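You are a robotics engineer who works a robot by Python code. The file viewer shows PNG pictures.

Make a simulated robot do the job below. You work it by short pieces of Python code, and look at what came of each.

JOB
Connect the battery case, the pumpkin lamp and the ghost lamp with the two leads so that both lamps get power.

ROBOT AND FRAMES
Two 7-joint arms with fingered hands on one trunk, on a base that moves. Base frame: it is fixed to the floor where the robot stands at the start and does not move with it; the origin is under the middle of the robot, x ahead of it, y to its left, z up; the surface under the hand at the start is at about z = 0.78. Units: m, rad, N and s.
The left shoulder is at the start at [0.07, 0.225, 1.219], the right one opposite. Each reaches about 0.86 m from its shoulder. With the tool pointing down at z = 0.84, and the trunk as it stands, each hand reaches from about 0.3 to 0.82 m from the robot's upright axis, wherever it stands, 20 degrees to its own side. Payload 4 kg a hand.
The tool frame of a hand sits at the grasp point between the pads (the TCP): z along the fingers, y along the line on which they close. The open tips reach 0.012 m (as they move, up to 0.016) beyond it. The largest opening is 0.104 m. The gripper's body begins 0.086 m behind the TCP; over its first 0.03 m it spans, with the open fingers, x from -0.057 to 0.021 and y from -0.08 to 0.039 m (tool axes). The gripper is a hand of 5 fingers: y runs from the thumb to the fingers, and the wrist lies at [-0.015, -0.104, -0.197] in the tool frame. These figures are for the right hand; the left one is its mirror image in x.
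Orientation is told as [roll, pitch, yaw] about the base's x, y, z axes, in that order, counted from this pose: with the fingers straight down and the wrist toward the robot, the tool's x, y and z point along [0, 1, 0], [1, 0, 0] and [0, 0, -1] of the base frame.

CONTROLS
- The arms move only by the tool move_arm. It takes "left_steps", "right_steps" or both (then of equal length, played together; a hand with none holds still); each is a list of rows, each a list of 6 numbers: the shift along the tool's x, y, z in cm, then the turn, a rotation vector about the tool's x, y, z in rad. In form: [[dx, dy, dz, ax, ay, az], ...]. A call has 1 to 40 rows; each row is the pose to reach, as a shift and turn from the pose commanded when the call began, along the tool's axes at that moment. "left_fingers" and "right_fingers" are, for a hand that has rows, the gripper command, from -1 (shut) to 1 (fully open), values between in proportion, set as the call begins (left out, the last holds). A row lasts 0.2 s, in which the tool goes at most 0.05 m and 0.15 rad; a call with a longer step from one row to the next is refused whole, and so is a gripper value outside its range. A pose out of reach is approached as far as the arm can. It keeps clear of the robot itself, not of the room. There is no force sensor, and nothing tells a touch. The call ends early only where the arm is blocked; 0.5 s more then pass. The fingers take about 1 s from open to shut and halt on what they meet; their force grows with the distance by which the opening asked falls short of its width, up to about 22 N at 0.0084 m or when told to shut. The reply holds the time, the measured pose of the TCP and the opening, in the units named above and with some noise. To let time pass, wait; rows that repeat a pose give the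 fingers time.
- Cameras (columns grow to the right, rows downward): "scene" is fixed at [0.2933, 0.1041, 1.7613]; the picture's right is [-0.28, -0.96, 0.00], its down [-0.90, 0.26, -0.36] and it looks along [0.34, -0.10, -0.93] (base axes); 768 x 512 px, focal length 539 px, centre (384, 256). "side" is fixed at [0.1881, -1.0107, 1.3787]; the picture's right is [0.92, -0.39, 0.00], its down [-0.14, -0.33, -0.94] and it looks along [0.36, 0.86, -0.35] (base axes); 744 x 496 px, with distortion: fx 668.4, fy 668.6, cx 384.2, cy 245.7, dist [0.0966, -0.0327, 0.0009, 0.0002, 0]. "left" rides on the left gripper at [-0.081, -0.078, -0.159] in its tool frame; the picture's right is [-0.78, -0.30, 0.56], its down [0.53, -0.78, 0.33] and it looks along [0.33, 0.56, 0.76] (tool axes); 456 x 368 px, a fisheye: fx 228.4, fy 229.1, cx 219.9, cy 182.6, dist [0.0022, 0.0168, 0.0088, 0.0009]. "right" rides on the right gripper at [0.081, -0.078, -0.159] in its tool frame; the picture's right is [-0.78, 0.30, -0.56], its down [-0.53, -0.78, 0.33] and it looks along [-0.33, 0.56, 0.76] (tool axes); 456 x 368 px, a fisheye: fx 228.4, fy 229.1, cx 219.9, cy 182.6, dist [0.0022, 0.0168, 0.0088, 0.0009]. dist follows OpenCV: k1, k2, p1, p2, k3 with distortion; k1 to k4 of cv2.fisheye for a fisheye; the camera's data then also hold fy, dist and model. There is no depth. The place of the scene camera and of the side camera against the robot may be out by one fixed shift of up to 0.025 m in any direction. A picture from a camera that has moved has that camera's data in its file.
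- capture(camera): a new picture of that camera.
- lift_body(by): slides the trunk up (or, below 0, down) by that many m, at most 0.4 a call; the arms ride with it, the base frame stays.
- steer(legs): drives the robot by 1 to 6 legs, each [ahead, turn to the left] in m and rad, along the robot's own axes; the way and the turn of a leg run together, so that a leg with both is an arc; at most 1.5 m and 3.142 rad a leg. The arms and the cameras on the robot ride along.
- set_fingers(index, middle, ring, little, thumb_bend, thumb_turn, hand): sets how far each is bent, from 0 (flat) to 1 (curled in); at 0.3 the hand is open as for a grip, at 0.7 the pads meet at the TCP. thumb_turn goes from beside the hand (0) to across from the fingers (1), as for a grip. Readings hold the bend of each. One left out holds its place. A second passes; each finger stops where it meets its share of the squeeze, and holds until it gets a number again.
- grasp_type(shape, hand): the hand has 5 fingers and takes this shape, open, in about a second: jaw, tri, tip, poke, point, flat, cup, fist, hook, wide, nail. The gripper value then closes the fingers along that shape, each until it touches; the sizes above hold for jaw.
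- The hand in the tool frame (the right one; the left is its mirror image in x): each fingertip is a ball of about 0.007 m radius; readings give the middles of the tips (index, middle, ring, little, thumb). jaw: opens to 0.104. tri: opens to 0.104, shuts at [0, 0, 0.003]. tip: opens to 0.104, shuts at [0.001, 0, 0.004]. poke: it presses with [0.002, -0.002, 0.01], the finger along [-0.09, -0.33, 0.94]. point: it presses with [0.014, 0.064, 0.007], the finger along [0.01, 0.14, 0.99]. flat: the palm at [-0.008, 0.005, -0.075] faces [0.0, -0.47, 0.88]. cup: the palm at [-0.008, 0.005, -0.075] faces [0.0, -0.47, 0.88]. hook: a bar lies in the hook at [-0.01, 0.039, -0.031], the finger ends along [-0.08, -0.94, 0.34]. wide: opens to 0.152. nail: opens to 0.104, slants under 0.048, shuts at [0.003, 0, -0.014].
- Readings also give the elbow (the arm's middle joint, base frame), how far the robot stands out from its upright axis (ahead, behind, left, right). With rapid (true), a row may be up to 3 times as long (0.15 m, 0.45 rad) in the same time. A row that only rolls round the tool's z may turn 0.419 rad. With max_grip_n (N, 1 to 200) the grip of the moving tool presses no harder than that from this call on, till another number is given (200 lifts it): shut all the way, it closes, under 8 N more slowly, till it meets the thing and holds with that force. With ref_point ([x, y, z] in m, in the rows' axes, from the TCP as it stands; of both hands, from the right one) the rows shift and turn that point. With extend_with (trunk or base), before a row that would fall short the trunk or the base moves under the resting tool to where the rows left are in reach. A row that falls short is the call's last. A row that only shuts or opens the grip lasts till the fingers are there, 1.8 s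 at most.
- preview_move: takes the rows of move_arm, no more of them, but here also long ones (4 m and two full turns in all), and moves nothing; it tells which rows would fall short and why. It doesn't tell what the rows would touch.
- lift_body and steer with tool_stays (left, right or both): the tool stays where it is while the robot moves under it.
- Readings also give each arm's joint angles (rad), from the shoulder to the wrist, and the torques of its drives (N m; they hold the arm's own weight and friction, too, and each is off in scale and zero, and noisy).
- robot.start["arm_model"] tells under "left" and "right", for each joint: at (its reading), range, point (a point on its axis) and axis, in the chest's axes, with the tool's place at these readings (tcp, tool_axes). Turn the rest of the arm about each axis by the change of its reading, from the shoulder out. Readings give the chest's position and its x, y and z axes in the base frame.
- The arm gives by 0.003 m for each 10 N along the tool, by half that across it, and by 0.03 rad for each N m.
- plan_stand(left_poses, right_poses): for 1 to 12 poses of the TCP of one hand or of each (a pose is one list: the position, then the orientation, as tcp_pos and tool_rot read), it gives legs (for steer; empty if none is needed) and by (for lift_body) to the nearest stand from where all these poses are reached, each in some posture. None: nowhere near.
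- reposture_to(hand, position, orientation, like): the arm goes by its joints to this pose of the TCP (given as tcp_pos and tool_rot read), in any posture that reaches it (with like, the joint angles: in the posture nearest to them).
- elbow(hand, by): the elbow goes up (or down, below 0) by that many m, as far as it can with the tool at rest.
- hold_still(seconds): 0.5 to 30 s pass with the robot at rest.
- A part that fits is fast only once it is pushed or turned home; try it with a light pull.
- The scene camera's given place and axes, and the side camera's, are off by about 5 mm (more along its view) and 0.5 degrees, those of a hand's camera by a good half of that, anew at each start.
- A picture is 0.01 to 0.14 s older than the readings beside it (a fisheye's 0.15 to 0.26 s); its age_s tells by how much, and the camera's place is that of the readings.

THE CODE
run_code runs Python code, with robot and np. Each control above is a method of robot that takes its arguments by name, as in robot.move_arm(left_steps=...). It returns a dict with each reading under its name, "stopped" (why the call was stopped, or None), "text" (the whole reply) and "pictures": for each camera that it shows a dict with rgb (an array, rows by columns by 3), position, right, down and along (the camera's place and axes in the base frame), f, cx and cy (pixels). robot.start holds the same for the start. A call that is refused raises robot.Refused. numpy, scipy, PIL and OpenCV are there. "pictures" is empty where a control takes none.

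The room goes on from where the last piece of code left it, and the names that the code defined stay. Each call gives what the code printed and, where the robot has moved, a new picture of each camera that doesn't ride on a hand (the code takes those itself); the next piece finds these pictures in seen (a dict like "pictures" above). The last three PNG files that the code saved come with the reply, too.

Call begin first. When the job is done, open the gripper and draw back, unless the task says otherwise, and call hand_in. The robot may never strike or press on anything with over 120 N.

Request:
begin()

```text
The code runs in /workdir/runs/start0.
clock: 0.0
left_tcp_pos: [0.5232, 0.2996, 1.0875]
left_tool_rot: [0.0, 0.0, 0.001]
left_finger_gap: 0.1038
left_shape: jaw
left_bend: [0.3, 0.3, 0.3, 0.3, 0.3, 0.97]
left_fingertips: [[-0.0062, 0.0576, 0.0034], [0.011, 0.0594, 0.0046], [0.0276, 0.0599, -0.0003], [0.0428, 0.0578, -0.0193], [-0.0006, -0.0587, 0.0021]]
left_joint angles: [0.763, 0.719, -0.201, 2.053, 0.78, -1.909, 0.483]
left_joint torques: [13.97, 4.34, 4.74, 2.67, -0.41, 0.8, 0.05]
left_elbow: [0.2577, 0.439, 1.0524]
right_tcp_pos: [0.5549, -0.181, 1.052]
right_tool_rot: [0.0, 0.0, 0.0]
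right_finger_gap: 0.1038
right_shape: jaw
right_bend: [0.3, 0.3, 0.3, 0.3, 0.3, 0.97]
right_fingertips: [[0.0059, 0.058, 0.0026], [-0.0111, 0.0588, 0.0042], [-0.0281, 0.059, 0.0003], [-0.0436, 0.0565, -0.019], [-0.0002, -0.0588, 0.0015]]
right_joint angles: [1.508, 0.866, -1.393, 1.988, 1.007, -1.419, 1.124]
right_joint torques: [15.86, 0.56, 6.97, -0.35, -0.74, 0.51, 0.02]
right_elbow: [0.2978, -0.4641, 1.2104]
trunk travel left (down, up): [-0.714, 0.226]
robot x, y, heading: [0.0002, 0.0022, -0.002]
stands out: [0.631, 0.27, 0.518, 0.533]
chest position: [0.0016, 0.0003, 1.2192]
chest axes: [[1.0, 0.0, -0.0002], [0.0, 1.0, 0.0], [0.0002, 0.0, 1.0]]
at 0 s; pictures: scene, side
```

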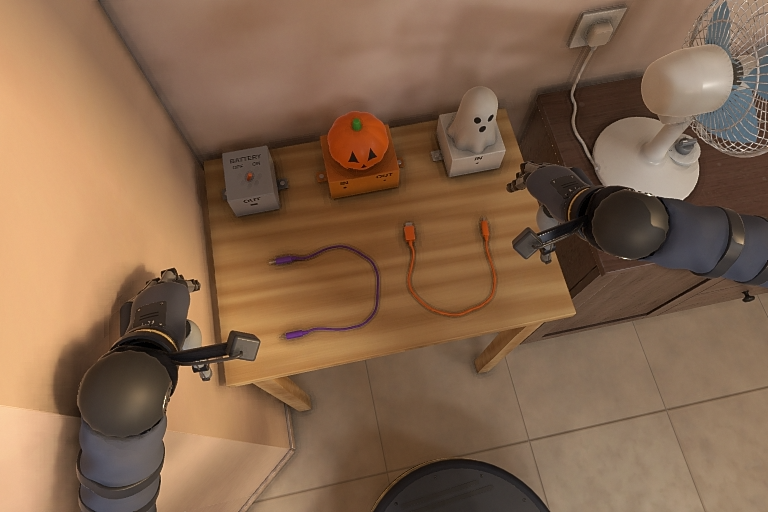

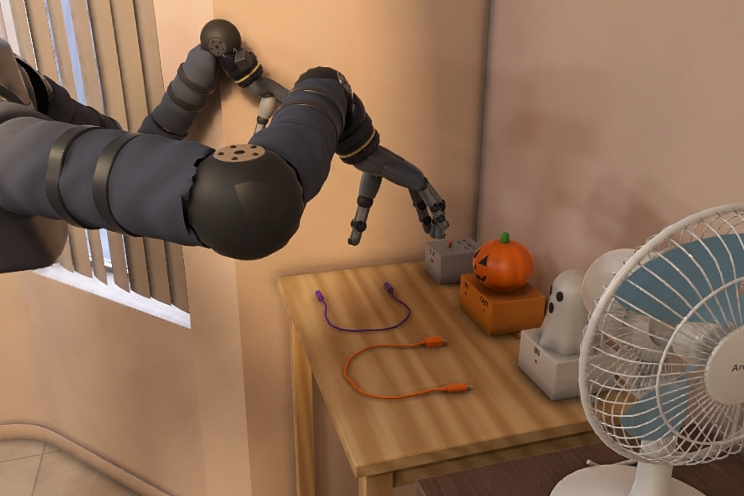

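```python
from PIL import Image
import cv2, os
print(os.getcwd())
print(robot.start.keys())
S=robot.start['pictures']
for k,v in S.items(): print(k,{a:b for a,b in v.items() if a!='rgb'})
def crop(rgb,box,s,name):
    im=Image.fromarray(np.asarray(rgb).astype(np.uint8)).crop(box)
    im=im.resize((int(im.width*s),int(im.height*s)),Image.BICUBIC); im.save(name)
crop(S['scene']['rgb'],(200,70,540,360),4,'a.png')
L=robot.capture(camera='left'); R=robot.capture(camera='right')
print(L.keys()); print({a:b for a,b in L['pictures']['left'].items() if a!='rgb'})
crop(L['pictures']['left']['rgb'],(0,0,456,368),2,'b.png')
crop(R['pictures']['right']['rgb'],(0,0,456,368),2,'c.png')
print(robot.start['arm_model'])
```

```text
/workdir/runs/start0
dict_keys(['stopped', 'text', 'clock', 'left_tcp_pos', 'left_tool_rot', 'left_finger_gap', 'left_shape', 'left_bend', 'left_fingertips', 'left_joint angles', 'left_joint torques', 'left_elbow', 'right_tcp_pos', 'right_tool_rot', 'right_finger_gap', 'right_shape', 'right_bend', 'right_fingertips', 'right_joint angles', 'right_joint torques', 'right_elbow', 'trunk travel left (down, up)', 'robot x, y, heading', 'stands out', 'chest position', 'chest axes', 'pictures', 'arm_model'])
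scene {'position': array([0.2933, 0.1041, 1.7613]), 'right': array([-0.2834, -0.959 ,  0.    ]), 'down': array([-0.8963,  0.2649, -0.3557]), 'along': array([ 0.3411, -0.1008, -0.9346]), 'f': 538.7, 'cx': 384.0, 'cy': 256.0, 'age_s': 0.047}
right {'position': array([ 0.4774, -0.1002,  1.2129]), 'right': array([ 0.2977, -0.7759,  0.5563]), 'down': array([-0.7768, -0.5354, -0.3313]), 'along': array([ 0.5549, -0.3336, -0.7621]), 'f': 228.4, 'cx': 219.9, 'cy': 182.6, 'fy': 229.1, 'dist': array([0.0022, 0.0168, 0.0088, 0.0009]), 'model': 'fisheye', 'age_s': 0.228}
left {'position': array([0.4466, 0.2184, 1.2463]), 'right': array([-0.2977, -0.7759, -0.5563]), 'down': array([-0.7771,  0.5354, -0.3309]), 'along': array([ 0.5545,  0.3338, -0.7623]), 'f': 228.4, 'cx': 219.9, 'cy': 182.6, 'fy': 229.1, 'dist': array([0.0022, 0.0168, 0.0088, 0.0009]), 'model': 'fisheye', 'age_s': 0.18}
side {'position': array([ 0.1881, -1.0107,  1.3787]), 'right': array([ 0.9223, -0.3865,  0.    ]), 'down': array([-0.137 , -0.3269, -0.9351]), 'along': array([ 0.3614,  0.8624, -0.3545]), 'f': 668.4, 'cx': 384.2, 'cy': 245.7, 'fy': 668.6, 'dist': array([ 0.0966, -0.0327,  0.0009,  0.0002,  0.    ]), 'model': 'radial', 'age_s': 0.07}
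dict_keys(['stopped', 'text', 'taken', 'pictures'])
{'position': array([0.4466, 0.2184, 1.2463]), 'right': array([-0.2977, -0.7759, -0.5563]), 'down': array([-0.7771,  0.5354, -0.3309]), 'along': array([ 0.5545,  0.3338, -0.7623]), 'f': 228.4, 'cx': 219.9, 'cy': 182.6, 'fy': 229.1, 'dist': array([0.0022, 0.0168, 0.0088, 0.0009]), 'model': 'fisheye', 'age_s': 0.18}
{'left': {'at': [0.76201, 0.71838, -0.20054, 2.05163, 0.78069, -1.90904, 0.48276], 'range': [[-1.15192, 2.96706], [-0.40143, 2.56563], [-2.56563, 2.56563], [0.03491, 2.51327], [-2.86234, 2.86234], [-2.00713, 2.00713], [-3.00197, 3.00197]], 'point': [[0.0698, 0.155, 0.0001], [0.0698, 0.225, 0.0001], [0.1212, 0.2901, -0.0538], [0.2573, 0.4392, -0.168], [0.3204, 0.4061, -0.0961], [0.4191, 0.3139, 0.0658], [0.4522, 0.3139, 0.0218]], 'axis': [[0.0, -1.0, 0.0], [0.7233, 0.0, 0.6905], [-0.5198, -0.6582, 0.5445], [0.3014, -0.7377, -0.6041], [-0.4683, 0.4374, -0.7677], [-0.3704, -0.886, -0.2789], [-0.6014, 0.0, 0.799]], 'slides': [False, False, False, False, False, False, False], 'tcp': [0.5234, 0.2989, -0.1315], 'tool_axes': [[-0.0005, 1.0, -0.0003], [1.0, 0.0005, -0.0006], [-0.0006, -0.0004, -1.0]]}, 'right': {'at': [1.50831, 0.86621, -1.3926, 1.98776, 1.00688, -1.41808, 1.12417], 'range': [[-1.15192, 2.96706], [-0.40143, 2.56563], [-2.56563, 2.56563], [0.03491, 2.51327], [-2.86234, 2.86234], [-2.00713, 2.00713], [-3.00197, 3.00197]], 'point': [[0.0698, -0.155, 0.0001], [0.0698, -0.225, 0.0001], [0.1338, -0.3005, -0.0039], [0.2983, -0.4637, -0.0106], [0.3592, -0.384, 0.0031], [0.4504, -0.1961, 0.0317], [0.4835, -0.1961, -0.0122]], 'axis': [[0.0, -1.0, 0.0], [-0.0622, 0.0, -0.9981], [0.6465, -0.7618, -0.0403], [-0.0736, -0.1149, 0.9906], [0.4325, 0.8914, 0.1355], [0.7202, -0.432, 0.5429], [0.602, -0.0001, -0.7985]], 'slides':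 [False, False, False, False, False, False, False], 'tcp': [0.5548, -0.1811, -0.1655], 'tool_axes': [[0.0001, 1.0, 0.0], [1.0, -0.0001, 0.0002], [0.0002, 0.0, -1.0]]}}
at 0 s; pictures: a.png, b.png, c.png
```

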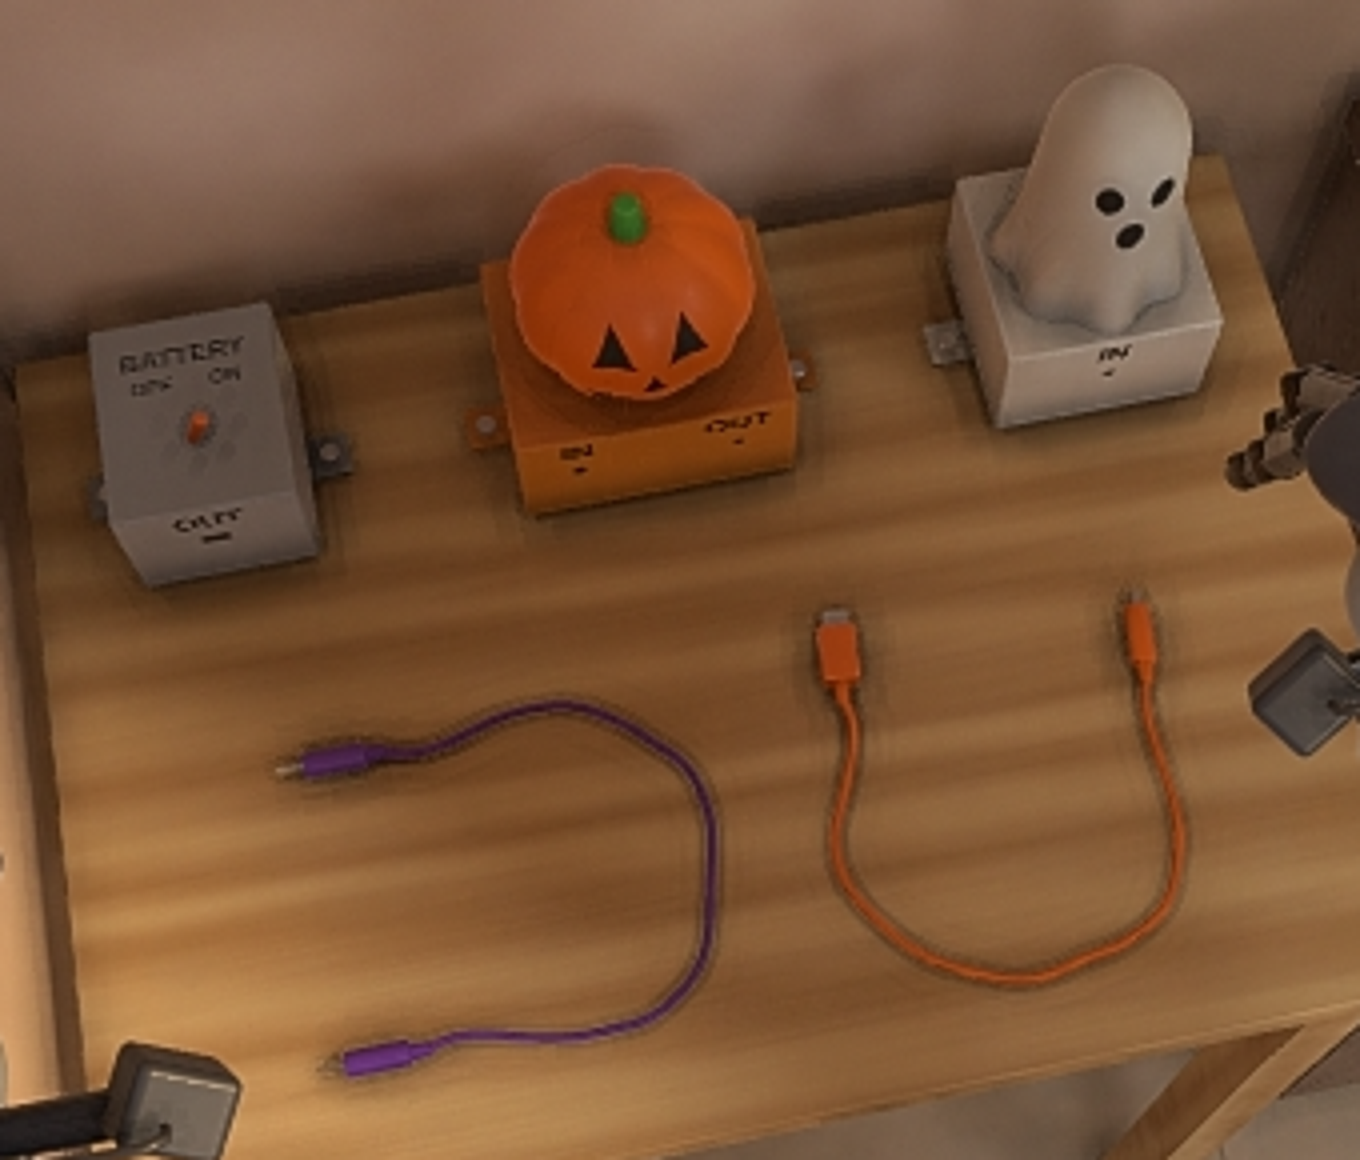

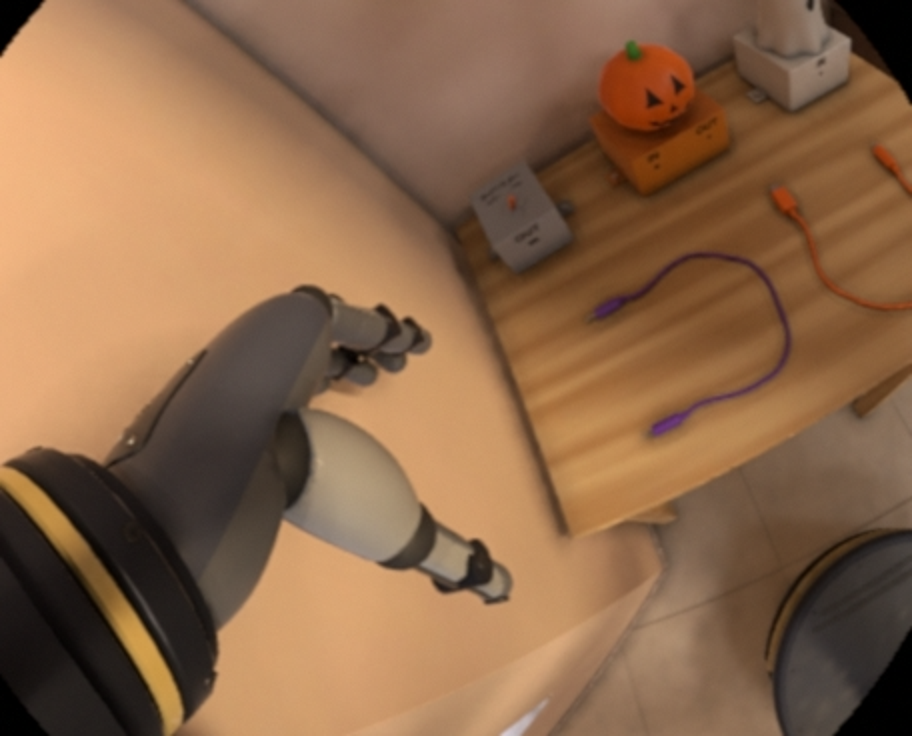

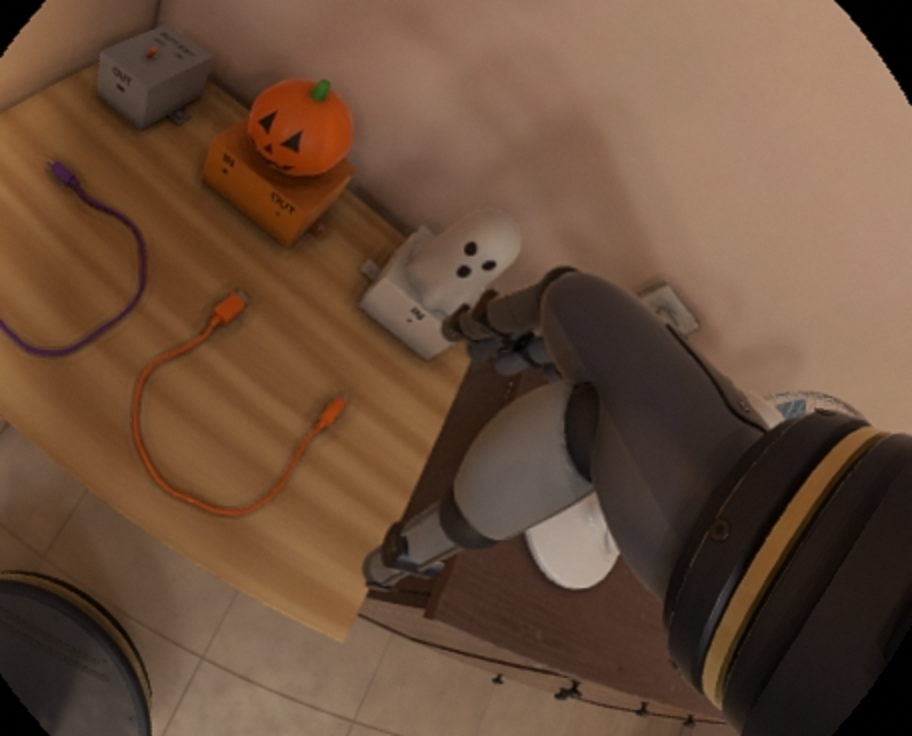

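```python
from scipy.spatial.transform import Rotation as Rot
np.set_printoptions(precision=4,suppress=True,linewidth=150)
def camR(c): return np.array([c['right'],c['down'],c['along']]).T
def ray(c,uv):
    uv=np.array(uv,float).reshape(1,1,2)
    K=np.array([[c['f'],0,c['cx']],[0,c.get('fy',c['f']),c['cy']],[0,0,1]])
    m=c.get('model')
    if m=='fisheye': p=cv2.fisheye.undistortPoints(uv,K,np.array(c['dist'],float)).ravel()
    elif m=='radial': p=cv2.undistortPoints(uv,K,np.array(c['dist'],float)).ravel()
    else: p=np.array([(uv[0,0,0]-c['cx'])/c['f'],(uv[0,0,1]-c['cy'])/c['f']])
    d=camR(c)@np.array([p[0],p[1],1.]); return d/np.linalg.norm(d)
def proj(c,P):
    P=np.array(P,float).reshape(-1,3)
    q=(P-c['position'])@camR(c)
    m=c.get('model'); fy=c.get('fy',c['f'])
    if m=='fisheye':
        r=np.hypot(q[:,0],q[:,1]); th=np.arctan2(r,q[:,2]); k=c['dist']
        td=th*(1+k[0]*th**2+k[1]*th**4+k[2]*th**6+k[3]*th**8)
        x=q[:,0]/np.maximum(r,1e-12)*td; y=q[:,1]/np.maximum(r,1e-12)*td
    else:
        x=q[:,0]/q[:,2]; y=q[:,1]/q[:,2]
        if m=='radial':
            k1,k2,p1,p2,k3=c['dist']; r2=x*x+y*y; s=1+k1*r2+k2*r2**2+k3*r2**3
            x,y=x*s+2*p1*x*y+p2*(r2+2*x*x), y*s+p1*(r2+2*y*y)+2*p2*x*y
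    return np.stack([c['cx']+c['f']*x,c['cy']+fy*y],1).squeeze()
def onz(c,uv,z):
    d=ray(c,uv); return c['position']+d*(z-c['position'][2])/d[2]
def tri(obs):
    A=np.zeros((3,3));b=np.zeros(3)
    for c,uv in obs:
        d=ray(c,uv);M=np.eye(3)-np.outer(d,d);A+=M;b+=M@c['position']
    P=np.linalg.solve(A,b)
    return P,[np.round(proj(c,P)-np.array(uv),1) for c,uv in obs]
sc=S['scene'];sd=S['side'];l0=L['pictures']['left'];r0=R['pictures']['right']
def a2(u,v): return (200+u/4,70+v/4)
for n,o in dict(
  usbA=[(sc,a2(838,652)),(sd,(435,342)),(l0,(784/2,199/2)),(r0,(230/2,308/2))],
  orS=[(sc,a2(1139,630)),(sd,(457,388)),(l0,(886/2,158/2)),(r0,(333/2,411/2))],
  p1=[(sc,a2(336,762)),(sd,(389,287)),(l0,(609/2,307/2)),(r0,(64/2,174/2))],
  p2=[(sc,a2(378,1058)),(sd,(320,296)),(l0,(668/2,424/2))],
  batOUT=[(sc,a2(216,538)),(l0,(533/2,241/2)),(r0,(121/2,88/2))],
  pIN=[(sc,a2(580,470)),(l0,(657/2,166/2)),(r0,(225/2,171/2))],
  pOUT=[(sc,a2(739,441)),(l0,(711/2,138/2)),(r0,(278/2,214/2))],
  gIN=[(sc,a2(1108,373)),(l0,(822/2,73/2)),(r0,(410/2,320/2))],
  sw=[(sc,a2(200,420)),(l0,(512/2,202/2)),(r0,(153/2,51/2))],
  stem=[(sc,a2(626,205)),(sd,(505,235)),(l0,(632/2,46/2)),(r0,(323/2,85/2))],
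  ).items(): print(n,*tri(o))
for n,uv in dict(FL=(226,386),FR=(576,315),BL=(204,162),BR=(505,109)).items(): print(n,onz(sc,uv,0.78))
```

```text
usbA [ 0.6907 -0.054   0.7871] [array([-5.7, -3.1]), array([ 0.9, -1.7]), array([2.8, 1.4]), array([1.2, 4.1])]
orS [ 0.6582 -0.2002  0.7843] [array([-5.7, -1.8]), array([ 2.1, -1.2]), array([2.2, 1. ]), array([1.5, 3.9])]
p1 [0.7037 0.1937 0.7911] [array([-5., -4.]), array([-0.1, -1.6]), array([3.3, 1. ]), array([-0.1,  3.3])]
p2 [0.5548 0.2063 0.7872] [array([-4.2, -2.7]), array([0.6, 0.3]), array([4.3, 2. ])]
batOUT [0.8111 0.2193 0.836 ] [array([-4.6, -3.1]), array([ 4. , -0.6]), array([-1.8,  0.8])]
pIN [0.7979 0.0447 0.8343] [array([-5.4, -2.8]), array([ 4. , -0.4]), array([-0.6,  1.4])]
pOUT [ 0.7925 -0.0336  0.8305] [array([-5.6, -2.4]), array([ 3.2, -0.8]), array([-0.2,  2.3])]
gIN [ 0.7803 -0.2203  0.8278] [array([-5.9, -3. ]), array([2.7, 0.1]), array([0.9, 2.9])]
sw [0.8505 0.2112 0.8728] [array([-5. , -1.7]), array([ 3.7, -1.6]), array([-1.4,  0.9])]
stem [ 0.8565 -0.0005  0.952 ] [array([-5.8, -2.7]), array([-0.9, -1.4]), array([3.3, 0.1]), array([1.1, 3. ])]
FL [0.4932 0.3391 0.78  ]
FR [ 0.4364 -0.3128  0.78  ]
BL [0.9593 0.2991 0.78  ]
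BR [ 0.9049 -0.3511  0.78  ]
at 0 s; pictures: none, as the robot has not moved
```

```python
import time, pickle
R0=np.array([[0,1,0],[1,0,0],[0,0,-1.]]).T
def rpy2R(r): return Rot.from_euler('xyz',r).as_matrix()@R0
def R2rpy(Rm): return Rot.from_matrix(Rm@R0.T).as_euler('xyz')
st=dict(robot.start)
def upd(r):
    for k,v in r.items():
        if k not in('pictures','text'): st[k]=v
    if r.get('stopped'): print('STOPPED:',r['stopped'])
    return r
def pose(h): return np.array(st[h+'_tcp_pos']),rpy2R(st[h+'_tool_rot'])
AM=robot.start['arm_model']
def fk(h,q,chest=None):
    m=AM[h]; T=np.eye(4); pts=[]
    for i in range(7):
        p=np.array(m['point'][i]);a=np.array(m['axis'][i]);a=a/np.linalg.norm(a)
        pts.append(T[:3,:3]@p+T[:3,3])
        Ri=Rot.from_rotvec(a*(q[i]-m['at'][i])).as_matrix(); Ti=np.eye(4);Ti[:3,:3]=Ri;Ti[:3,3]=p-Ri@p
        T=T@Ti
    cp=np.array(st['chest position']) if chest is None else chest[0]
    cR=np.array(st['chest axes']).T if chest is None else chest[1]
    tcp=T[:3,:3]@np.array(m['tcp'])+T[:3,3]; Rt=T[:3,:3]@np.array(m['tool_axes']).T
    return cp+cR@tcp,cR@Rt,np.array(pts)@cR.T+cp
print(fk('right',st['right_joint angles']))
print('fan motor',tri([(sc,(690,80)),(sd,(625,295))]))
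print('fan base',tri([(sc,(645,158)),(r0,(600/2,520/2)),(sd,(645,500))]))
print('wall corner floor',onz(sc,(294,450),0),onz(l0,(662/2,568/2),0), tri([(sc,(294,450)),(l0,(662/2,568/2))]))
print('table FL',tri([(sc,(226,386)),(l0,(568/2,535/2)),(sd,(279,279))]))
print('table FR',tri([(sc,(576,315)),(r0,(343/2,640/2)),(sd,(358,467))]))
print('ghost top',tri([(sc,(481,93)),(r0,(500/2,225/2)),(sd,(570,272))]))
crop(sd['rgb'],(400,200,744,496),3.5,'a.png')
crop(sc['rgb'],(215,135,300,225),12,'b.png')
```

```text
(array([ 0.5561, -0.1808,  1.0532]), array([[-0.    ,  1.    , -0.0011],
       [ 1.    ,  0.    , -0.001 ],
       [-0.001 , -0.0011, -1.    ]]), array([[ 0.0714, -0.1547,  1.2193],
       [ 0.0714, -0.2247,  1.2193],
       [ 0.1354, -0.3002,  1.2153],
       [ 0.2999, -0.4634,  1.2085],
       [ 0.3608, -0.3836,  1.2221],
       [ 0.452 , -0.1957,  1.2506],
       [ 0.485 , -0.1957,  1.2066]]))
fan motor (array([ 0.6838, -0.5044,  1.0761]), [array([-0.9,  3.4]), array([ 4. , -2.8])])
fan base (array([ 0.6891, -0.5539,  0.8397]), [array([ 2., -4.]), array([-1.1, -0.2]), array([-5.4,  1.8])])
wall corner floor [0.4021 0.3607 0.    ] [0.4308 0.388  0.    ] (array([ 0.4269,  0.434 , -0.4237]), [array([-2.9,  1.3]), array([ 1.4, -0.9])])
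table FL (array([0.5037, 0.3481, 0.7778]), [array([-5.7, -4.1]), array([5.5, 3. ]), array([0.5, 0. ])])
table FR (array([ 0.4458, -0.3078,  0.7733]), [array([-5.6, -3. ]), array([1.4, 5.5]), array([1.1, 1.3])])
ghost top (array([ 0.8332, -0.225 ,  0.967 ]), [array([-5.7,  1. ]), array([4. , 3.7]), array([-0.1, -0.9])])
at 0 s; pictures: a.png, b.png
```

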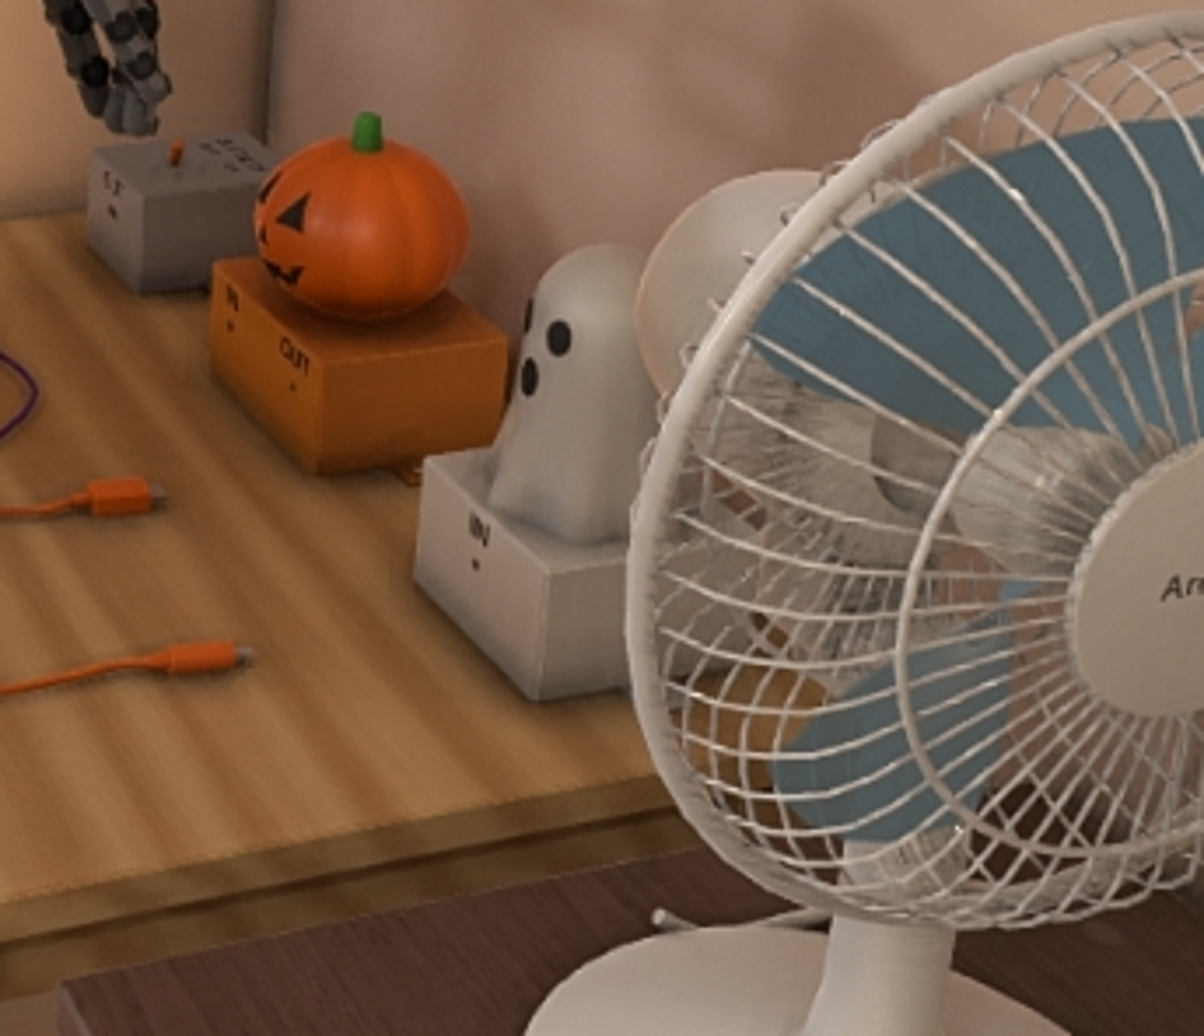

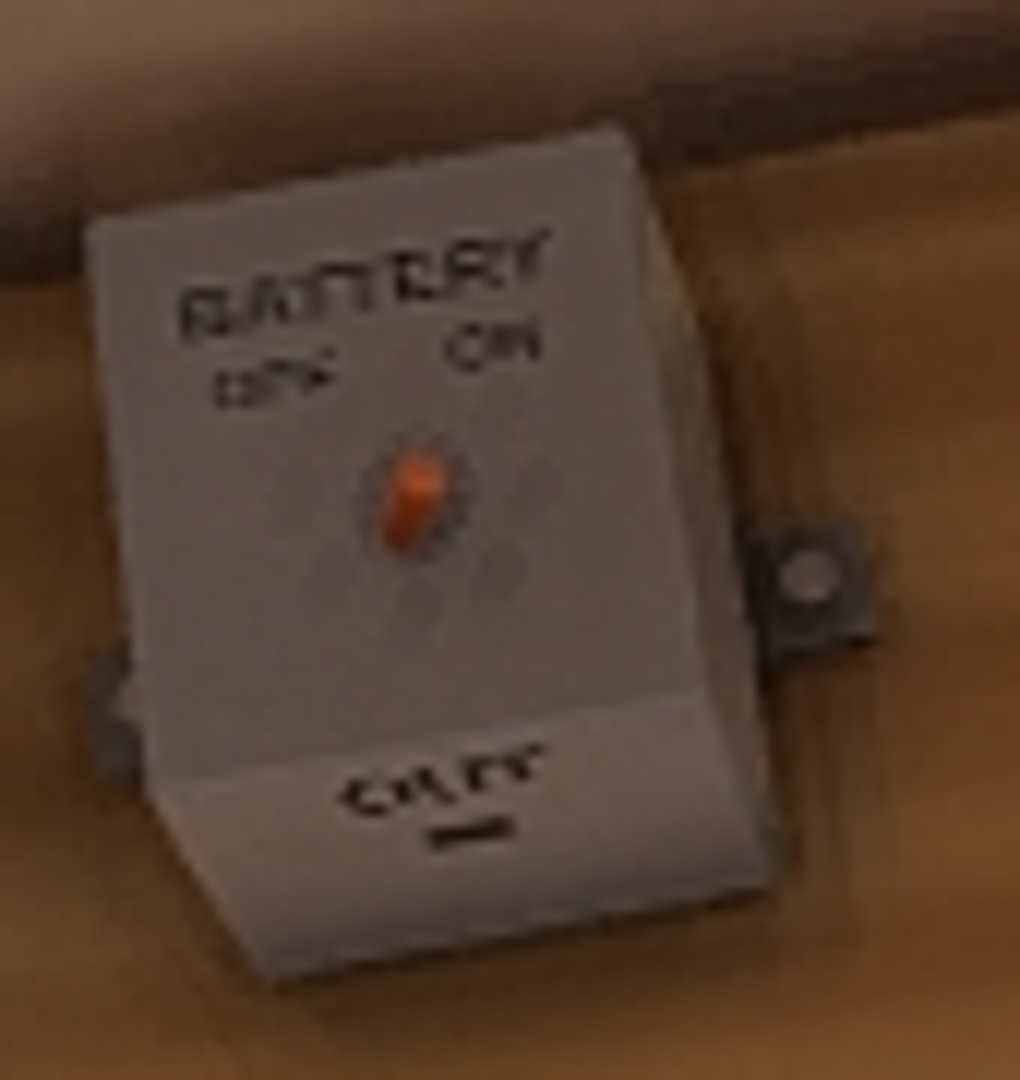

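```python
def Rg(psi,t,h='right',roll=0):
    psi=np.radians(psi);t=np.radians(t)
    a=np.array([np.cos(psi),np.sin(psi),0]);up=np.array([0,0,1.])
    z=np.sin(t)*a-np.cos(t)*up
    y=np.array([np.sin(psi),-np.cos(psi),0])*(1 if h=='right' else -1)
    M=np.array([np.cross(y,z),y,z]).T
    return Rot.from_rotvec(a*np.radians(roll)).as_matrix()@M
cmd={h:pose(h) for h in('left','right')}
def rows_to(h,wps,ds=0.04,da=0.13,base=None):
    p0,Ra=cmd[h] if base is None else base
    rows=[];pp,Rp=p0,Ra
    for p,Rm in wps:
        p=pp if p is None else np.array(p,float); Rm=Rp if Rm is None else Rm
        rv=Rot.from_matrix(Rp.T@Rm).as_rotvec()
        n=max(1,int(np.ceil(max(np.linalg.norm(p-pp)/ds,np.linalg.norm(rv)/da))))
        for i in range(1,n+1):
            pi=pp+(p-pp)*i/n; Ri=Rp@Rot.from_rotvec(rv*i/n).as_matrix()
            rows.append([float(x) for x in list(Ra.T@(pi-p0)*100)+list(Rot.from_matrix(Ra.T@Ri).as_rotvec())])
        pp,Rp=p,Rm
    return rows,(pp,Rp)
def show(h):
    p,Rm=pose(h)
    print(h,'pos',p,'err mm',np.round((p-cmd[h][0])*1000,1),'rot err',np.round(Rot.from_matrix(Rm@cmd[h][1].T).as_rotvec(),3),'gap',st[h+'_finger_gap'],'elbow',st[h+'_elbow'],'q',st[h+'_joint angles'])
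def go(h,p=None,Rm=None,wps=None,ds=0.04,da=0.13,f=None,hold=0,quiet=False,**kw):
    rows,end=rows_to(h,wps or [(p,Rm)],ds,da)
    rows+= [rows[-1]]*hold
    assert len(rows)<=40,len(rows)
    a={h+'_steps':rows}
    if f is not None: a[h+'_fingers']=f
    r=upd(robot.move_arm(**a,**kw))
    cmd[h]=end
    if r.get('stopped'):
        print(r['text'][:600]); cmd[h]=pose(h)
    if not quiet: show(h)
    return r
def prev(h,p=None,Rm=None,wps=None):
    rows,end=rows_to(h,wps or [(p,Rm)],0.05,0.15)
    r=robot.preview_move(**{h+'_steps':rows}); print(r['text'])
for t in (10,30,45):
    prev('right',wps=[((0.58,-0.08,0.98),Rg(-5,t)),((0.77,0.22,0.83),Rg(-5,t))])
    prev('right',wps=[((0.58,-0.08,0.98),Rg(-5,t)),((0.75,-0.22,0.83),Rg(-5,t))])
r=upd(robot.grasp_type(shape='nail',hand='right')); print(r['text'])
```

```text
right hand would fall short: row 15, 16, 17, 18, 19, 20 (row 15: the arm would meet the robot's body; short by 0.033 m and 0.0 rad; no clear posture reaches the last pose from here; with extend_with the robot looks for a place from which the rows are in reach)
right fingertips at the last pose, as now bent (base frame): [[0.772, 0.162, 0.829], [0.755, 0.162, 0.825], [0.738, 0.164, 0.826], [0.72, 0.167, 0.842], [0.776, 0.279, 0.829]]
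right hand would fall short: row 17, 18 (row 17: the arm is stretched; short by 0.016 m and 0.0 rad; no clear posture reaches the last pose from here; it does with the base 0.1 m ahead and 0.0 to the left; it does with the tool turned by [0.332, -0.401, 0.07] rad about the base axes; with extend_with the robot looks for a place from which the rows are in reach)
right fingertips at the last pose, as now bent (base frame): [[0.751, -0.278, 0.829], [0.735, -0.278, 0.825], [0.718, -0.276, 0.826], [0.7, -0.273, 0.842], [0.756, -0.161, 0.829]]
right hand would fall short: row 12, 16, 17, 18, 19, 20 (row 12: joint 6, 7 at its end (1 is at the shoulder); short by 0.008 m and 0.122 rad; no clear posture reaches the last pose from here; with extend_with the robot looks for a place from which the rows are in reach)
right fingertips at the last pose, as now bent (base frame): [[0.772, 0.162, 0.832], [0.758, 0.162, 0.822], [0.741, 0.163, 0.817], [0.719, 0.167, 0.826], [0.776, 0.279, 0.829]]
right hand would fall short: row 12 (row 12: joint 6, 7 at its end (1 is at the shoulder); short by 0.008 m and 0.122 rad; another posture of the arm reaches the last pose; with extend_with the robot looks for a place from which the rows are in reach)
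right fingertips at the last pose, as now bent (base frame): [[0.752, -0.278, 0.832], [0.737, -0.278, 0.822], [0.721, -0.277, 0.817], [0.699, -0.273, 0.826], [0.756, -0.161, 0.829]]
right hand would fall short: row 14, 15, 16, 17, 18, 19, 20 (row 14: the arm would meet the robot's body; short by 0.009 m and 0.0 rad; no clear posture reaches the last pose from here; with extend_with the robot looks for a place from which the rows are in reach)
right fingertips at the last pose, as now bent (base frame): [[0.771, 0.162, 0.833], [0.76, 0.162, 0.821], [0.745, 0.163, 0.811], [0.722, 0.167, 0.814], [0.777, 0.279, 0.83]]
every row is in reach
right fingertips at the last pose, as now bent (base frame): [[0.751, -0.278, 0.833], [0.74, -0.278, 0.821], [0.725, -0.277, 0.811], [0.701, -0.273, 0.814], [0.757, -0.161, 0.83]]
clock: 0.9
left_tcp_pos: [0.5232, 0.2996, 1.0876]
left_tool_rot: [0.0, -0.002, 0.001]
left_finger_gap: 0.1038
left_shape: jaw
left_bend: [0.3, 0.3, 0.3, 0.3, 0.3, 0.97]
left_fingertips: [[-0.0062, 0.0576, 0.0034], [0.011, 0.0594, 0.0046], [0.0276, 0.0599, -0.0003], [0.0428, 0.0578, -0.0193], [-0.0006, -0.0587, 0.0021]]
left_joint angles: [0.763, 0.719, -0.201, 2.051, 0.78, -1.909, 0.483]
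left_joint torques: [13.91, 4.68, 4.31, 2.81, -0.45, 0.88, -0.01]
left_elbow: [0.2577, 0.439, 1.0524]
right_tcp_pos: [0.5548, -0.181, 1.052]
right_tool_rot: [0.0, 0.0, 0.0]
right_finger_gap: 0.1033
right_shape: nail
right_bend: [0.31, 0.9, 0.92, 0.92, 0.3, 0.97]
right_fingertips: [[-0.0009, 0.0579, 0.0029], [-0.0088, -0.0035, -0.0424], [-0.0253, -0.0075, -0.0503], [-0.0352, -0.0083, -0.056], [-0.0002, -0.0588, 0.0015]]
right_joint angles: [1.508, 0.866, -1.393, 1.988, 1.007, -1.419, 1.124]
right_joint torques: [15.9, 0.6, 7.05, -0.46, -0.71, 0.47, 0.01]
right_elbow: [0.2978, -0.4641, 1.2104]
trunk travel left (down, up): [-0.714, 0.226]
robot x, y, heading: [0.0002, 0.0022, -0.002]
stands out: [0.622, 0.27, 0.518, 0.533]
chest position: [0.0016, 0.0003, 1.2192]
chest axes: [[1.0, 0.0, -0.0001], [0.0, 1.0, 0.0], [0.0001, 0.0, 1.0]]
at 1 s; pictures: scene, side
```

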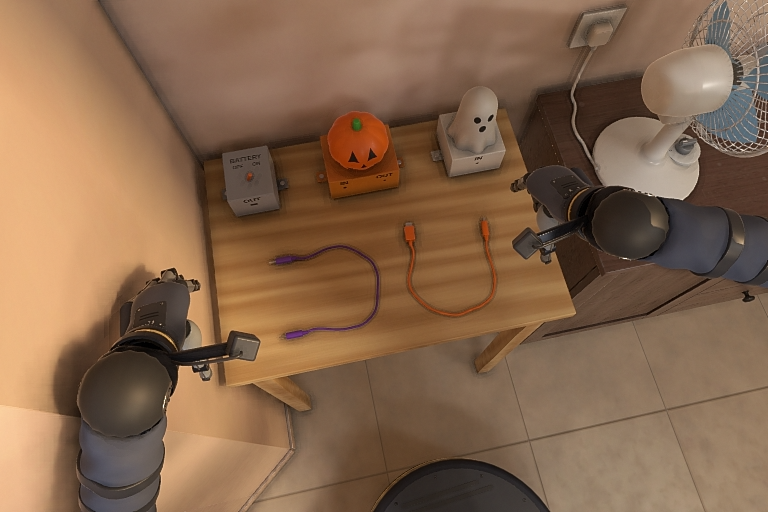

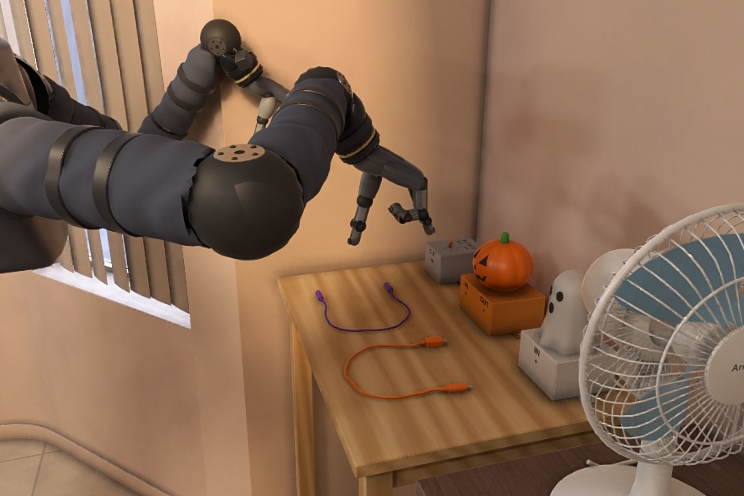

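```python
for uv in [(294,450),(250,507),(291,405)]: print(onz(sc,uv,0.0),onz(sc,uv,0.08))
for uv in [(662,568),(560,730),(655,528)]: print(onz(l0,np.array(uv)/2,0.0),onz(l0,np.array(uv)/2,0.08))
print('corner up',tri([(sc,(110,12)),(l0,(190/2,5/2))]))
d=ray(sd,(478,150)); print(d, sd['position']+d*(0.97-sd['position'][0])/d[0])
for u in (244,198):
    d=ray(sd,(u,330)); print(u,[sd['position']+d*(y-sd['position'][1])/d[1] for y in (0.36,0.40,0.45,0.5)])
views=[]
def cap(c,tag='',n=1):
    ims=[]
    for i in range(n):
        p=robot.capture(camera=c)['pictures'][c]; ims.append(np.asarray(p['rgb']).astype(np.float32))
    p=dict(p); p['rgb']=np.mean(ims,0); p['cam']=c; p['tag']=tag
    if c in('left','right'): p['tcp']=pose(c); p['q']=list(st[c+'_joint angles'])
    views.append(p); p['id']=len(views)-1
    return p
def save(p,name,s=2.5,box=None,g=1.0):
    im=np.clip(255*(np.asarray(p['rgb'])/255.)**g,0,255)
    h,w=im.shape[:2]; crop(im,box or (0,0,w,h),s,name)
Rv=rpy2R(np.radians([0,-20,25]))
prev('right',(0.66,-0.06,0.93),Rv)
go('right',(0.66,-0.06,0.93),Rv,f=-0.6,hold=1)
v=cap('right',n=3); save(v,'a.png')
print(v['position'], pose('right')[1].T@(v['position']-pose('right')[0]),st['right_fingertips'])
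```

```text
[0.4021 0.3607 0.    ] [0.3972 0.349  0.08  ]
[0.2837 0.5222 0.    ] [0.2841 0.5032 0.08  ]
[0.5356 0.3394 0.    ] [0.5246 0.3288 0.08  ]
[0.4308 0.388  0.    ] [0.4318 0.3771 0.08  ]
[0.1086 0.8175 0.    ] [0.1303 0.779  0.08  ]
[0.5343 0.3603 0.    ] [0.5287 0.3512 0.08  ]
corner up (array([0.8752, 0.2924, 1.2553]), [array([-11.3,   3.1]), array([ 6.1, -5.8])])
[ 0.5     0.8384 -0.2168] [0.97   0.3004 1.0397]
244 [array([0.4189, 0.36  , 0.662 ]), array([0.4256, 0.4   , 0.641 ]), array([0.434 , 0.45  , 0.6149]), array([0.4424, 0.5   , 0.5888])]
198 [array([0.3203, 0.36  , 0.6828]), array([0.3242, 0.4   , 0.6625]), array([0.329 , 0.45  , 0.6371]), array([0.3338, 0.5   , 0.6117])]
every row is in reach
right fingertips at the last pose, as now bent (base frame): [[0.71, -0.037, 0.948], [0.648, -0.076, 0.969], [0.648, -0.093, 0.976], [0.65, -0.104, 0.981], [0.611, -0.083, 0.909]]
right pos [ 0.6571 -0.0608  0.9319] err mm [-2.9 -0.8  1.9] rot err [0.002 0.002 0.003] gap 0.0194 elbow [0.3321, -0.3967, 1.1216] q [1.211, 0.604, -1.489, 1.613, 0.496, -0.707, 0.979]
[ 0.5072 -0.0421  1.0545] [ 0.081  -0.0783 -0.1586] [[0.0034, 0.0144, -0.015], [-0.0085, -0.0031, -0.0484], [-0.0254, -0.0073, -0.0564], [-0.0365, -0.008, -0.0625], [0.0019, -0.017, -0.016]]
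at 3 s; pictures: scene, side, a.png
```

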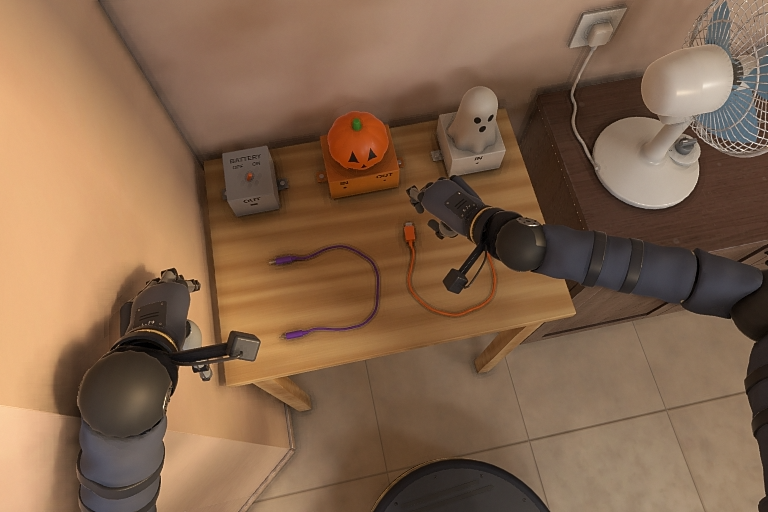

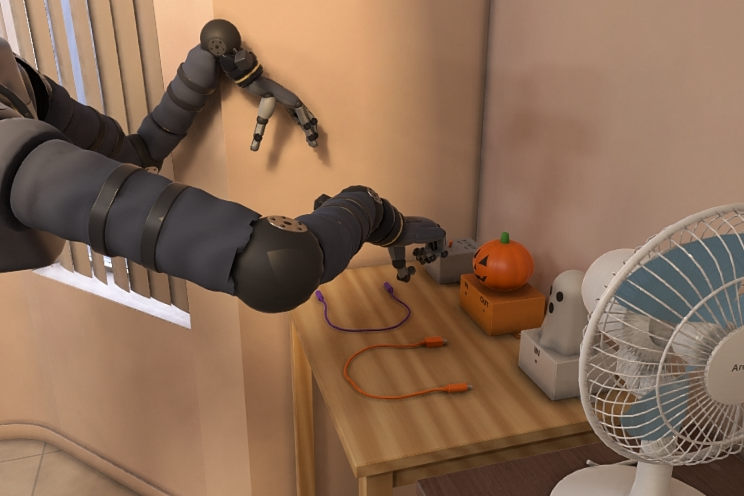

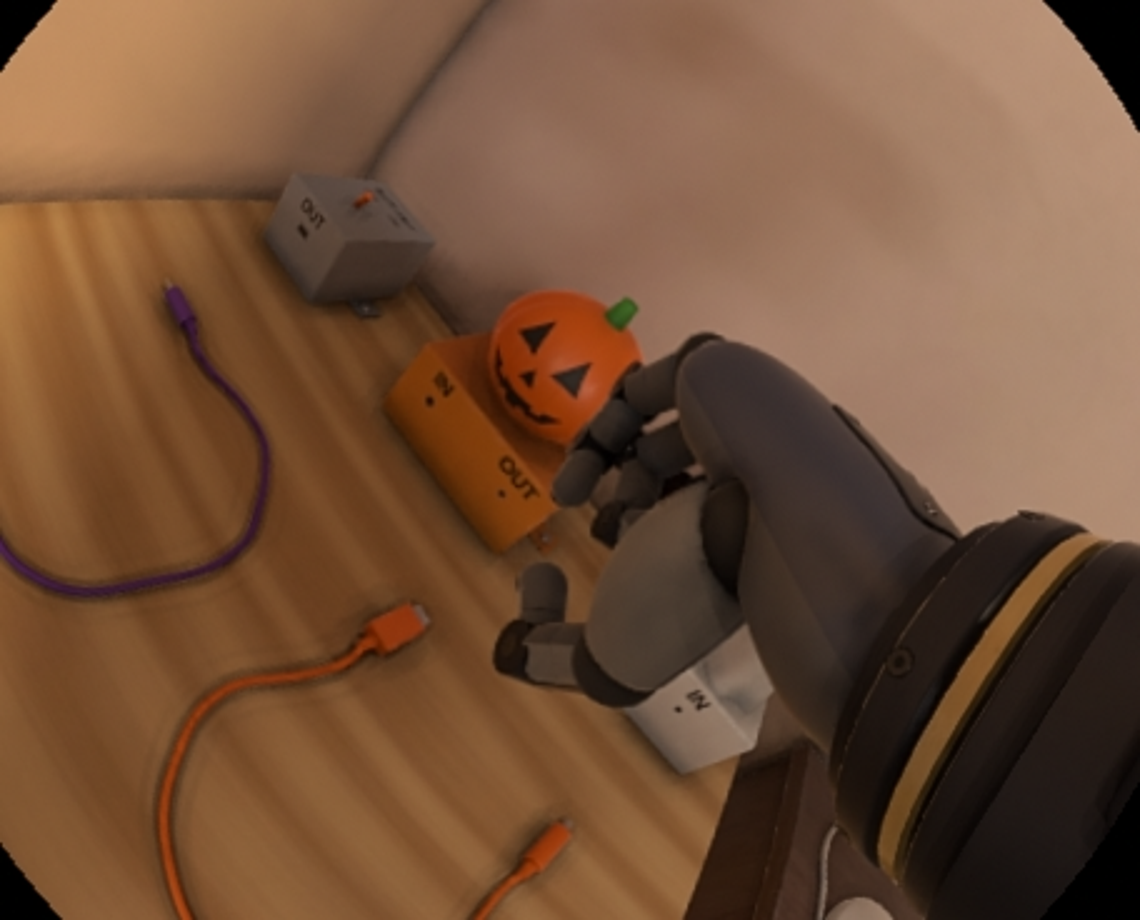

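```python
from scipy.optimize import least_squares, minimize
TA=np.radians(-5); ta=np.array([np.cos(TA),np.sin(TA),0]); tb=np.array([-np.sin(TA),np.cos(TA),0])
def sdbox(P,c,hs,ang=TA):
    Rz=Rot.from_euler('z',ang).as_matrix(); q=np.abs((P-np.array(c))@Rz)-np.array(hs)
    return np.linalg.norm(np.maximum(q,0),axis=1)+np.minimum(q.max(1),0)
def sdcap(P,a,b,r):
    a=np.array(a);b=np.array(b);t=np.clip((P-a)@(b-a)/max((b-a)@(b-a),1e-9),0,1); return np.linalg.norm(P-a-t[:,None]*(b-a),axis=1)-r
ZT=0.78
def env(P):
    d={}
    d['table']=sdbox(P,(0.71,0.0,ZT-0.2),(0.235,0.335,0.2))
    d['bat']=sdbox(P,(0.858,0.213,0.82),(0.048,0.045,0.04))
    d['sw']=sdcap(P,(0.85,0.213,0.86),(0.85,0.21,0.875),0.006)
    d['pbox']=sdbox(P,(0.85,0.0,0.82),(0.055,0.068,0.04))
    d['pump']=np.minimum(sdcap(P,(0.855,0,0.895),(0.855,0,0.897),0.055),sdcap(P,(0.855,0,0.9),(0.855,0,0.955),0.01))
    d['gbox']=sdbox(P,(0.828,-0.224,0.82),(0.05,0.055,0.04))
    d['ghost']=sdcap(P,(0.83,-0.224,0.87),(0.83,-0.224,0.94),0.04)
    d['back']=-((P-np.array([0.97,0.3,0]))@ta)
    lw=-((P-np.array([0.5,0.355,0]))@tb)
    n=np.array([0.8,0.6,0]); dg=-((P-np.array([0.41,0.365,0]))@n)
    d['left']=np.maximum(lw,dg)
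    d['fan']=np.minimum(sdcap(P,(0.70,-0.50,1.07),(0.66,-0.56,1.07),0.07),np.minimum(sdcap(P,(0.64,-0.64,1.08),(0.64,-0.64,1.081),0.18),sdcap(P,(0.69,-0.55,0.8),(0.69,-0.55,1.0),0.11)))
    d['cab']=sdbox(P,(0.72,-0.8,0.4),(0.24,0.42,0.42))
    return d
HS=np.array([[-0.015,-0.104,-0.197,0.05],[-0.015,-0.07,-0.15,0.045],[-0.005,-0.03,-0.10,0.032],[-0.03,-0.03,-0.10,0.032],
 [0.005,0.02,-0.075,0.02],[-0.02,0.02,-0.075,0.022],[-0.04,0.015,-0.08,0.02],[0.005,0.04,-0.04,0.013],[-0.012,0.025,-0.04,0.012],[-0.03,0.02,-0.045,0.012],[-0.045,0.015,-0.055,0.012],
 [0.002,0.015,0.002,0.008],[0,-0.015,0.002,0.008],[0,-0.035,-0.06,0.024],[0,-0.035,-0.02,0.012],[0.086,-0.086,-0.17,0.028],[0.04,-0.08,-0.16,0.015]])
def handpts(h,p,Rm):
    Q=HS[:,:3]*np.array([1 if h=='right' else -1,1,1]); return p+Q@Rm.T,HS[:,3]
def armpts(J):
    P=[J[1]+(J[3]-J[1])*t for t in np.linspace(0.3,1,5)]+[J[3]+(J[5]-J[3])*t for t in np.linspace(0.15,1,6)]
    return np.array(P),np.array([0.065]*5+[0.055]*6)
def clear(P,r):
    d=env(P); k=min(d,key=lambda k:(d[k]-r).min()); return round(float((d[k]-r).min()),4),k,int((d[k]-r).argmin())
def ik(h,p,Rm,q0=None,chest=None,w=0.003):
    q0=np.array(st[h+'_joint angles'] if q0 is None else q0,float); rg=np.array(AM[h]['range'])
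    lo,hi=rg[:,0]+0.05,rg[:,1]-0.05
    def f(q):
        a,b,_=fk(h,q,chest); return np.r_[a-p,0.3*Rot.from_matrix(b@Rm.T).as_rotvec(),w*(q-q0)]
    s=least_squares(f,np.clip(q0,lo+1e-3,hi-1e-3),bounds=(lo,hi),max_nfev=40)
    return s.x,float(np.linalg.norm(s.fun[:6]))
def chk(h,p,Rm,q0=None,chest=None):
    p=np.array(p,float); q,e=ik(h,p,Rm,q0,chest); J=fk(h,q,chest)[2]
    print(h,'ik err',round(e,4),'q',np.round(q,2),'elb',J[3],'hand',clear(*handpts(h,p,Rm)),'arm',clear(*armpts(J)))
    return q
for h in('left','right'): chk(h,*pose(h))
CP={'right':np.array([0.081,-0.078,-0.159]),'left':np.array([-0.081,-0.078,-0.159])}
CR={'right':rpy2R(robot.start['right_tool_rot']).T@camR(r0),'left':rpy2R(robot.start['left_tool_rot']).T@camR(l0)}
def camat(h,p,Rm):
    c=dict(r0); M=Rm@CR[h]; c.update(position=p+Rm@CP[h],right=M[:,0],down=M[:,1],along=M[:,2]); return c
SK=dict(bat=np.array([0.811,0.217,0.831]),pin=np.array([0.798,0.043,0.831]),pout=np.array([0.792,-0.035,0.831]),gin=np.array([0.78,-0.221,0.83]))
for p,e in [((0.74,0.10,0.88),(0,-35,20)),((0.72,-0.06,0.87),(0,-35,10)),((0.72,0.12,0.87),(20,-35,40)),((0.70,-0.2,0.87),(0,-35,0))]:
    Rm=rpy2R(np.radians(e)); chk('right',p,Rm); c=camat('right',np.array(p),Rm); print(c['position'],[np.round(proj(c,s)) for s in SK.values()])
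```

```text
left ik err 0.0 q [ 0.76  0.72 -0.2   2.05  0.78 -1.91  0.48] elb [0.2559 0.4392 1.0509] hand (-0.0079, 'left', 6) arm (-0.0218, 'left', 9)
right ik err 0.0 q [ 1.21  0.6  -1.49  1.61  0.5  -0.71  0.98] elb [ 0.3354 -0.3962  1.1211] hand (0.1335, 'pump', 11) arm (0.1472, 'fan', 4)
right ik err 0.0001 q [ 1.03 -0.   -1.38  0.88 -0.25 -0.53  1.42] elb [ 0.3545 -0.2055  1.0527] hand (0.0576, 'pbox', 11) arm (0.1468, 'table', 10)
[0.5666 0.1231 0.9655] [array([134., 164.]), array([238., 262.]), array([282., 299.]), array([358., 357.])]
right ik err 0.0001 q [ 0.92  0.39 -1.32  1.3  -0.28 -0.7   1.46] elb [ 0.3217 -0.3339  1.0345] hand (0.0513, 'pbox', 11) arm (0.1368, 'table', 10)
[ 0.5532 -0.0072  0.9555] [array([50., 85.]), array([134., 161.]), array([184., 202.]), array([292., 284.])]
right ik err 0.0006 q [ 1.18 -0.09 -1.83  0.37  0.31  0.49  1.44] elb [ 0.3699 -0.1784  1.0894] hand (0.053, 'pump', 6) arm (0.123, 'table', 10)
[0.5793 0.0303 0.9703] [array([207., 194.]), array([298., 283.]), array([350., 331.]), array([475., 445.])]
right ik err 0.0001 q [ 0.86  0.67 -1.27  1.49 -0.3  -0.77  1.55] elb [ 0.2773 -0.4168  1.0467] hand (0.0605, 'gbox', 11) arm (0.1368, 'table', 10)
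[ 0.5449 -0.119   0.9555] [array([-32.,  35.]), array([39., 93.]), array([ 82., 126.]), array([206., 215.])]
at 3 s; pictures: none, as the robot has not moved
```

```python
go('left',cmd['left'][0]+np.array([-0.03,-0.07,0.0]),ds=0.02)
r=upd(robot.elbow(hand='left',by=-0.05)); show('left')
vs=[]
for p,e in [((0.72,-0.06,0.87),(0,-35,10)),((0.74,0.08,0.88),(0,-35,20))]:
    go('right',p,rpy2R(np.radians(e)),hold=1); vs.append(cap('right',n=3))
    print(pose('right')[1].T@(vs[-1]['position']-pose('right')[0]), fk('right',st['right_joint angles'])[0]-pose('right')[0])
save(vs[0],'a.png');save(vs[1],'b.png')
```

```text
left pos [0.4913 0.229  1.0869] err mm [-1.9 -0.6 -0.6] rot err [ 0.002 -0.002  0.002] gap 0.1038 elbow [0.271, 0.4529, 1.0837] q [0.908, 0.782, -0.496, 2.204, 0.869, -1.908, 0.819]
left pos [0.4916 0.229  1.0873] err mm [-1.6 -0.6 -0.2] rot err [0. 0. 0.] gap 0.1038 elbow [0.2785, 0.4248, 1.0561] q [0.838, 0.67, -0.38, 2.203, 0.777, -2.0, 0.724]
right pos [ 0.7213 -0.0609  0.8705] err mm [ 1.3 -0.9  0.5] rot err [0.001 0.001 0.001] gap 0.0216 elbow [0.3189, -0.33, 1.0296] q [0.902, 0.393, -1.278, 1.312, -0.278, -0.698, 1.422]
[ 0.0809 -0.0789 -0.1612] [-0.0013 -0.0006  0.0014]
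right pos [0.7407 0.0785 0.8814] err mm [ 0.7 -1.5  1.4] rot err [-0.001 -0.004 -0.001] gap 0.0216 elbow [0.3528, -0.2248, 1.0465] q [1.007, 0.061, -1.33, 0.958, -0.244, -0.534, 1.368]
[ 0.0814 -0.0763 -0.1599] [0.0001 0.     0.0018]
at 8 s; pictures: scene, side, a.png, b.png
```

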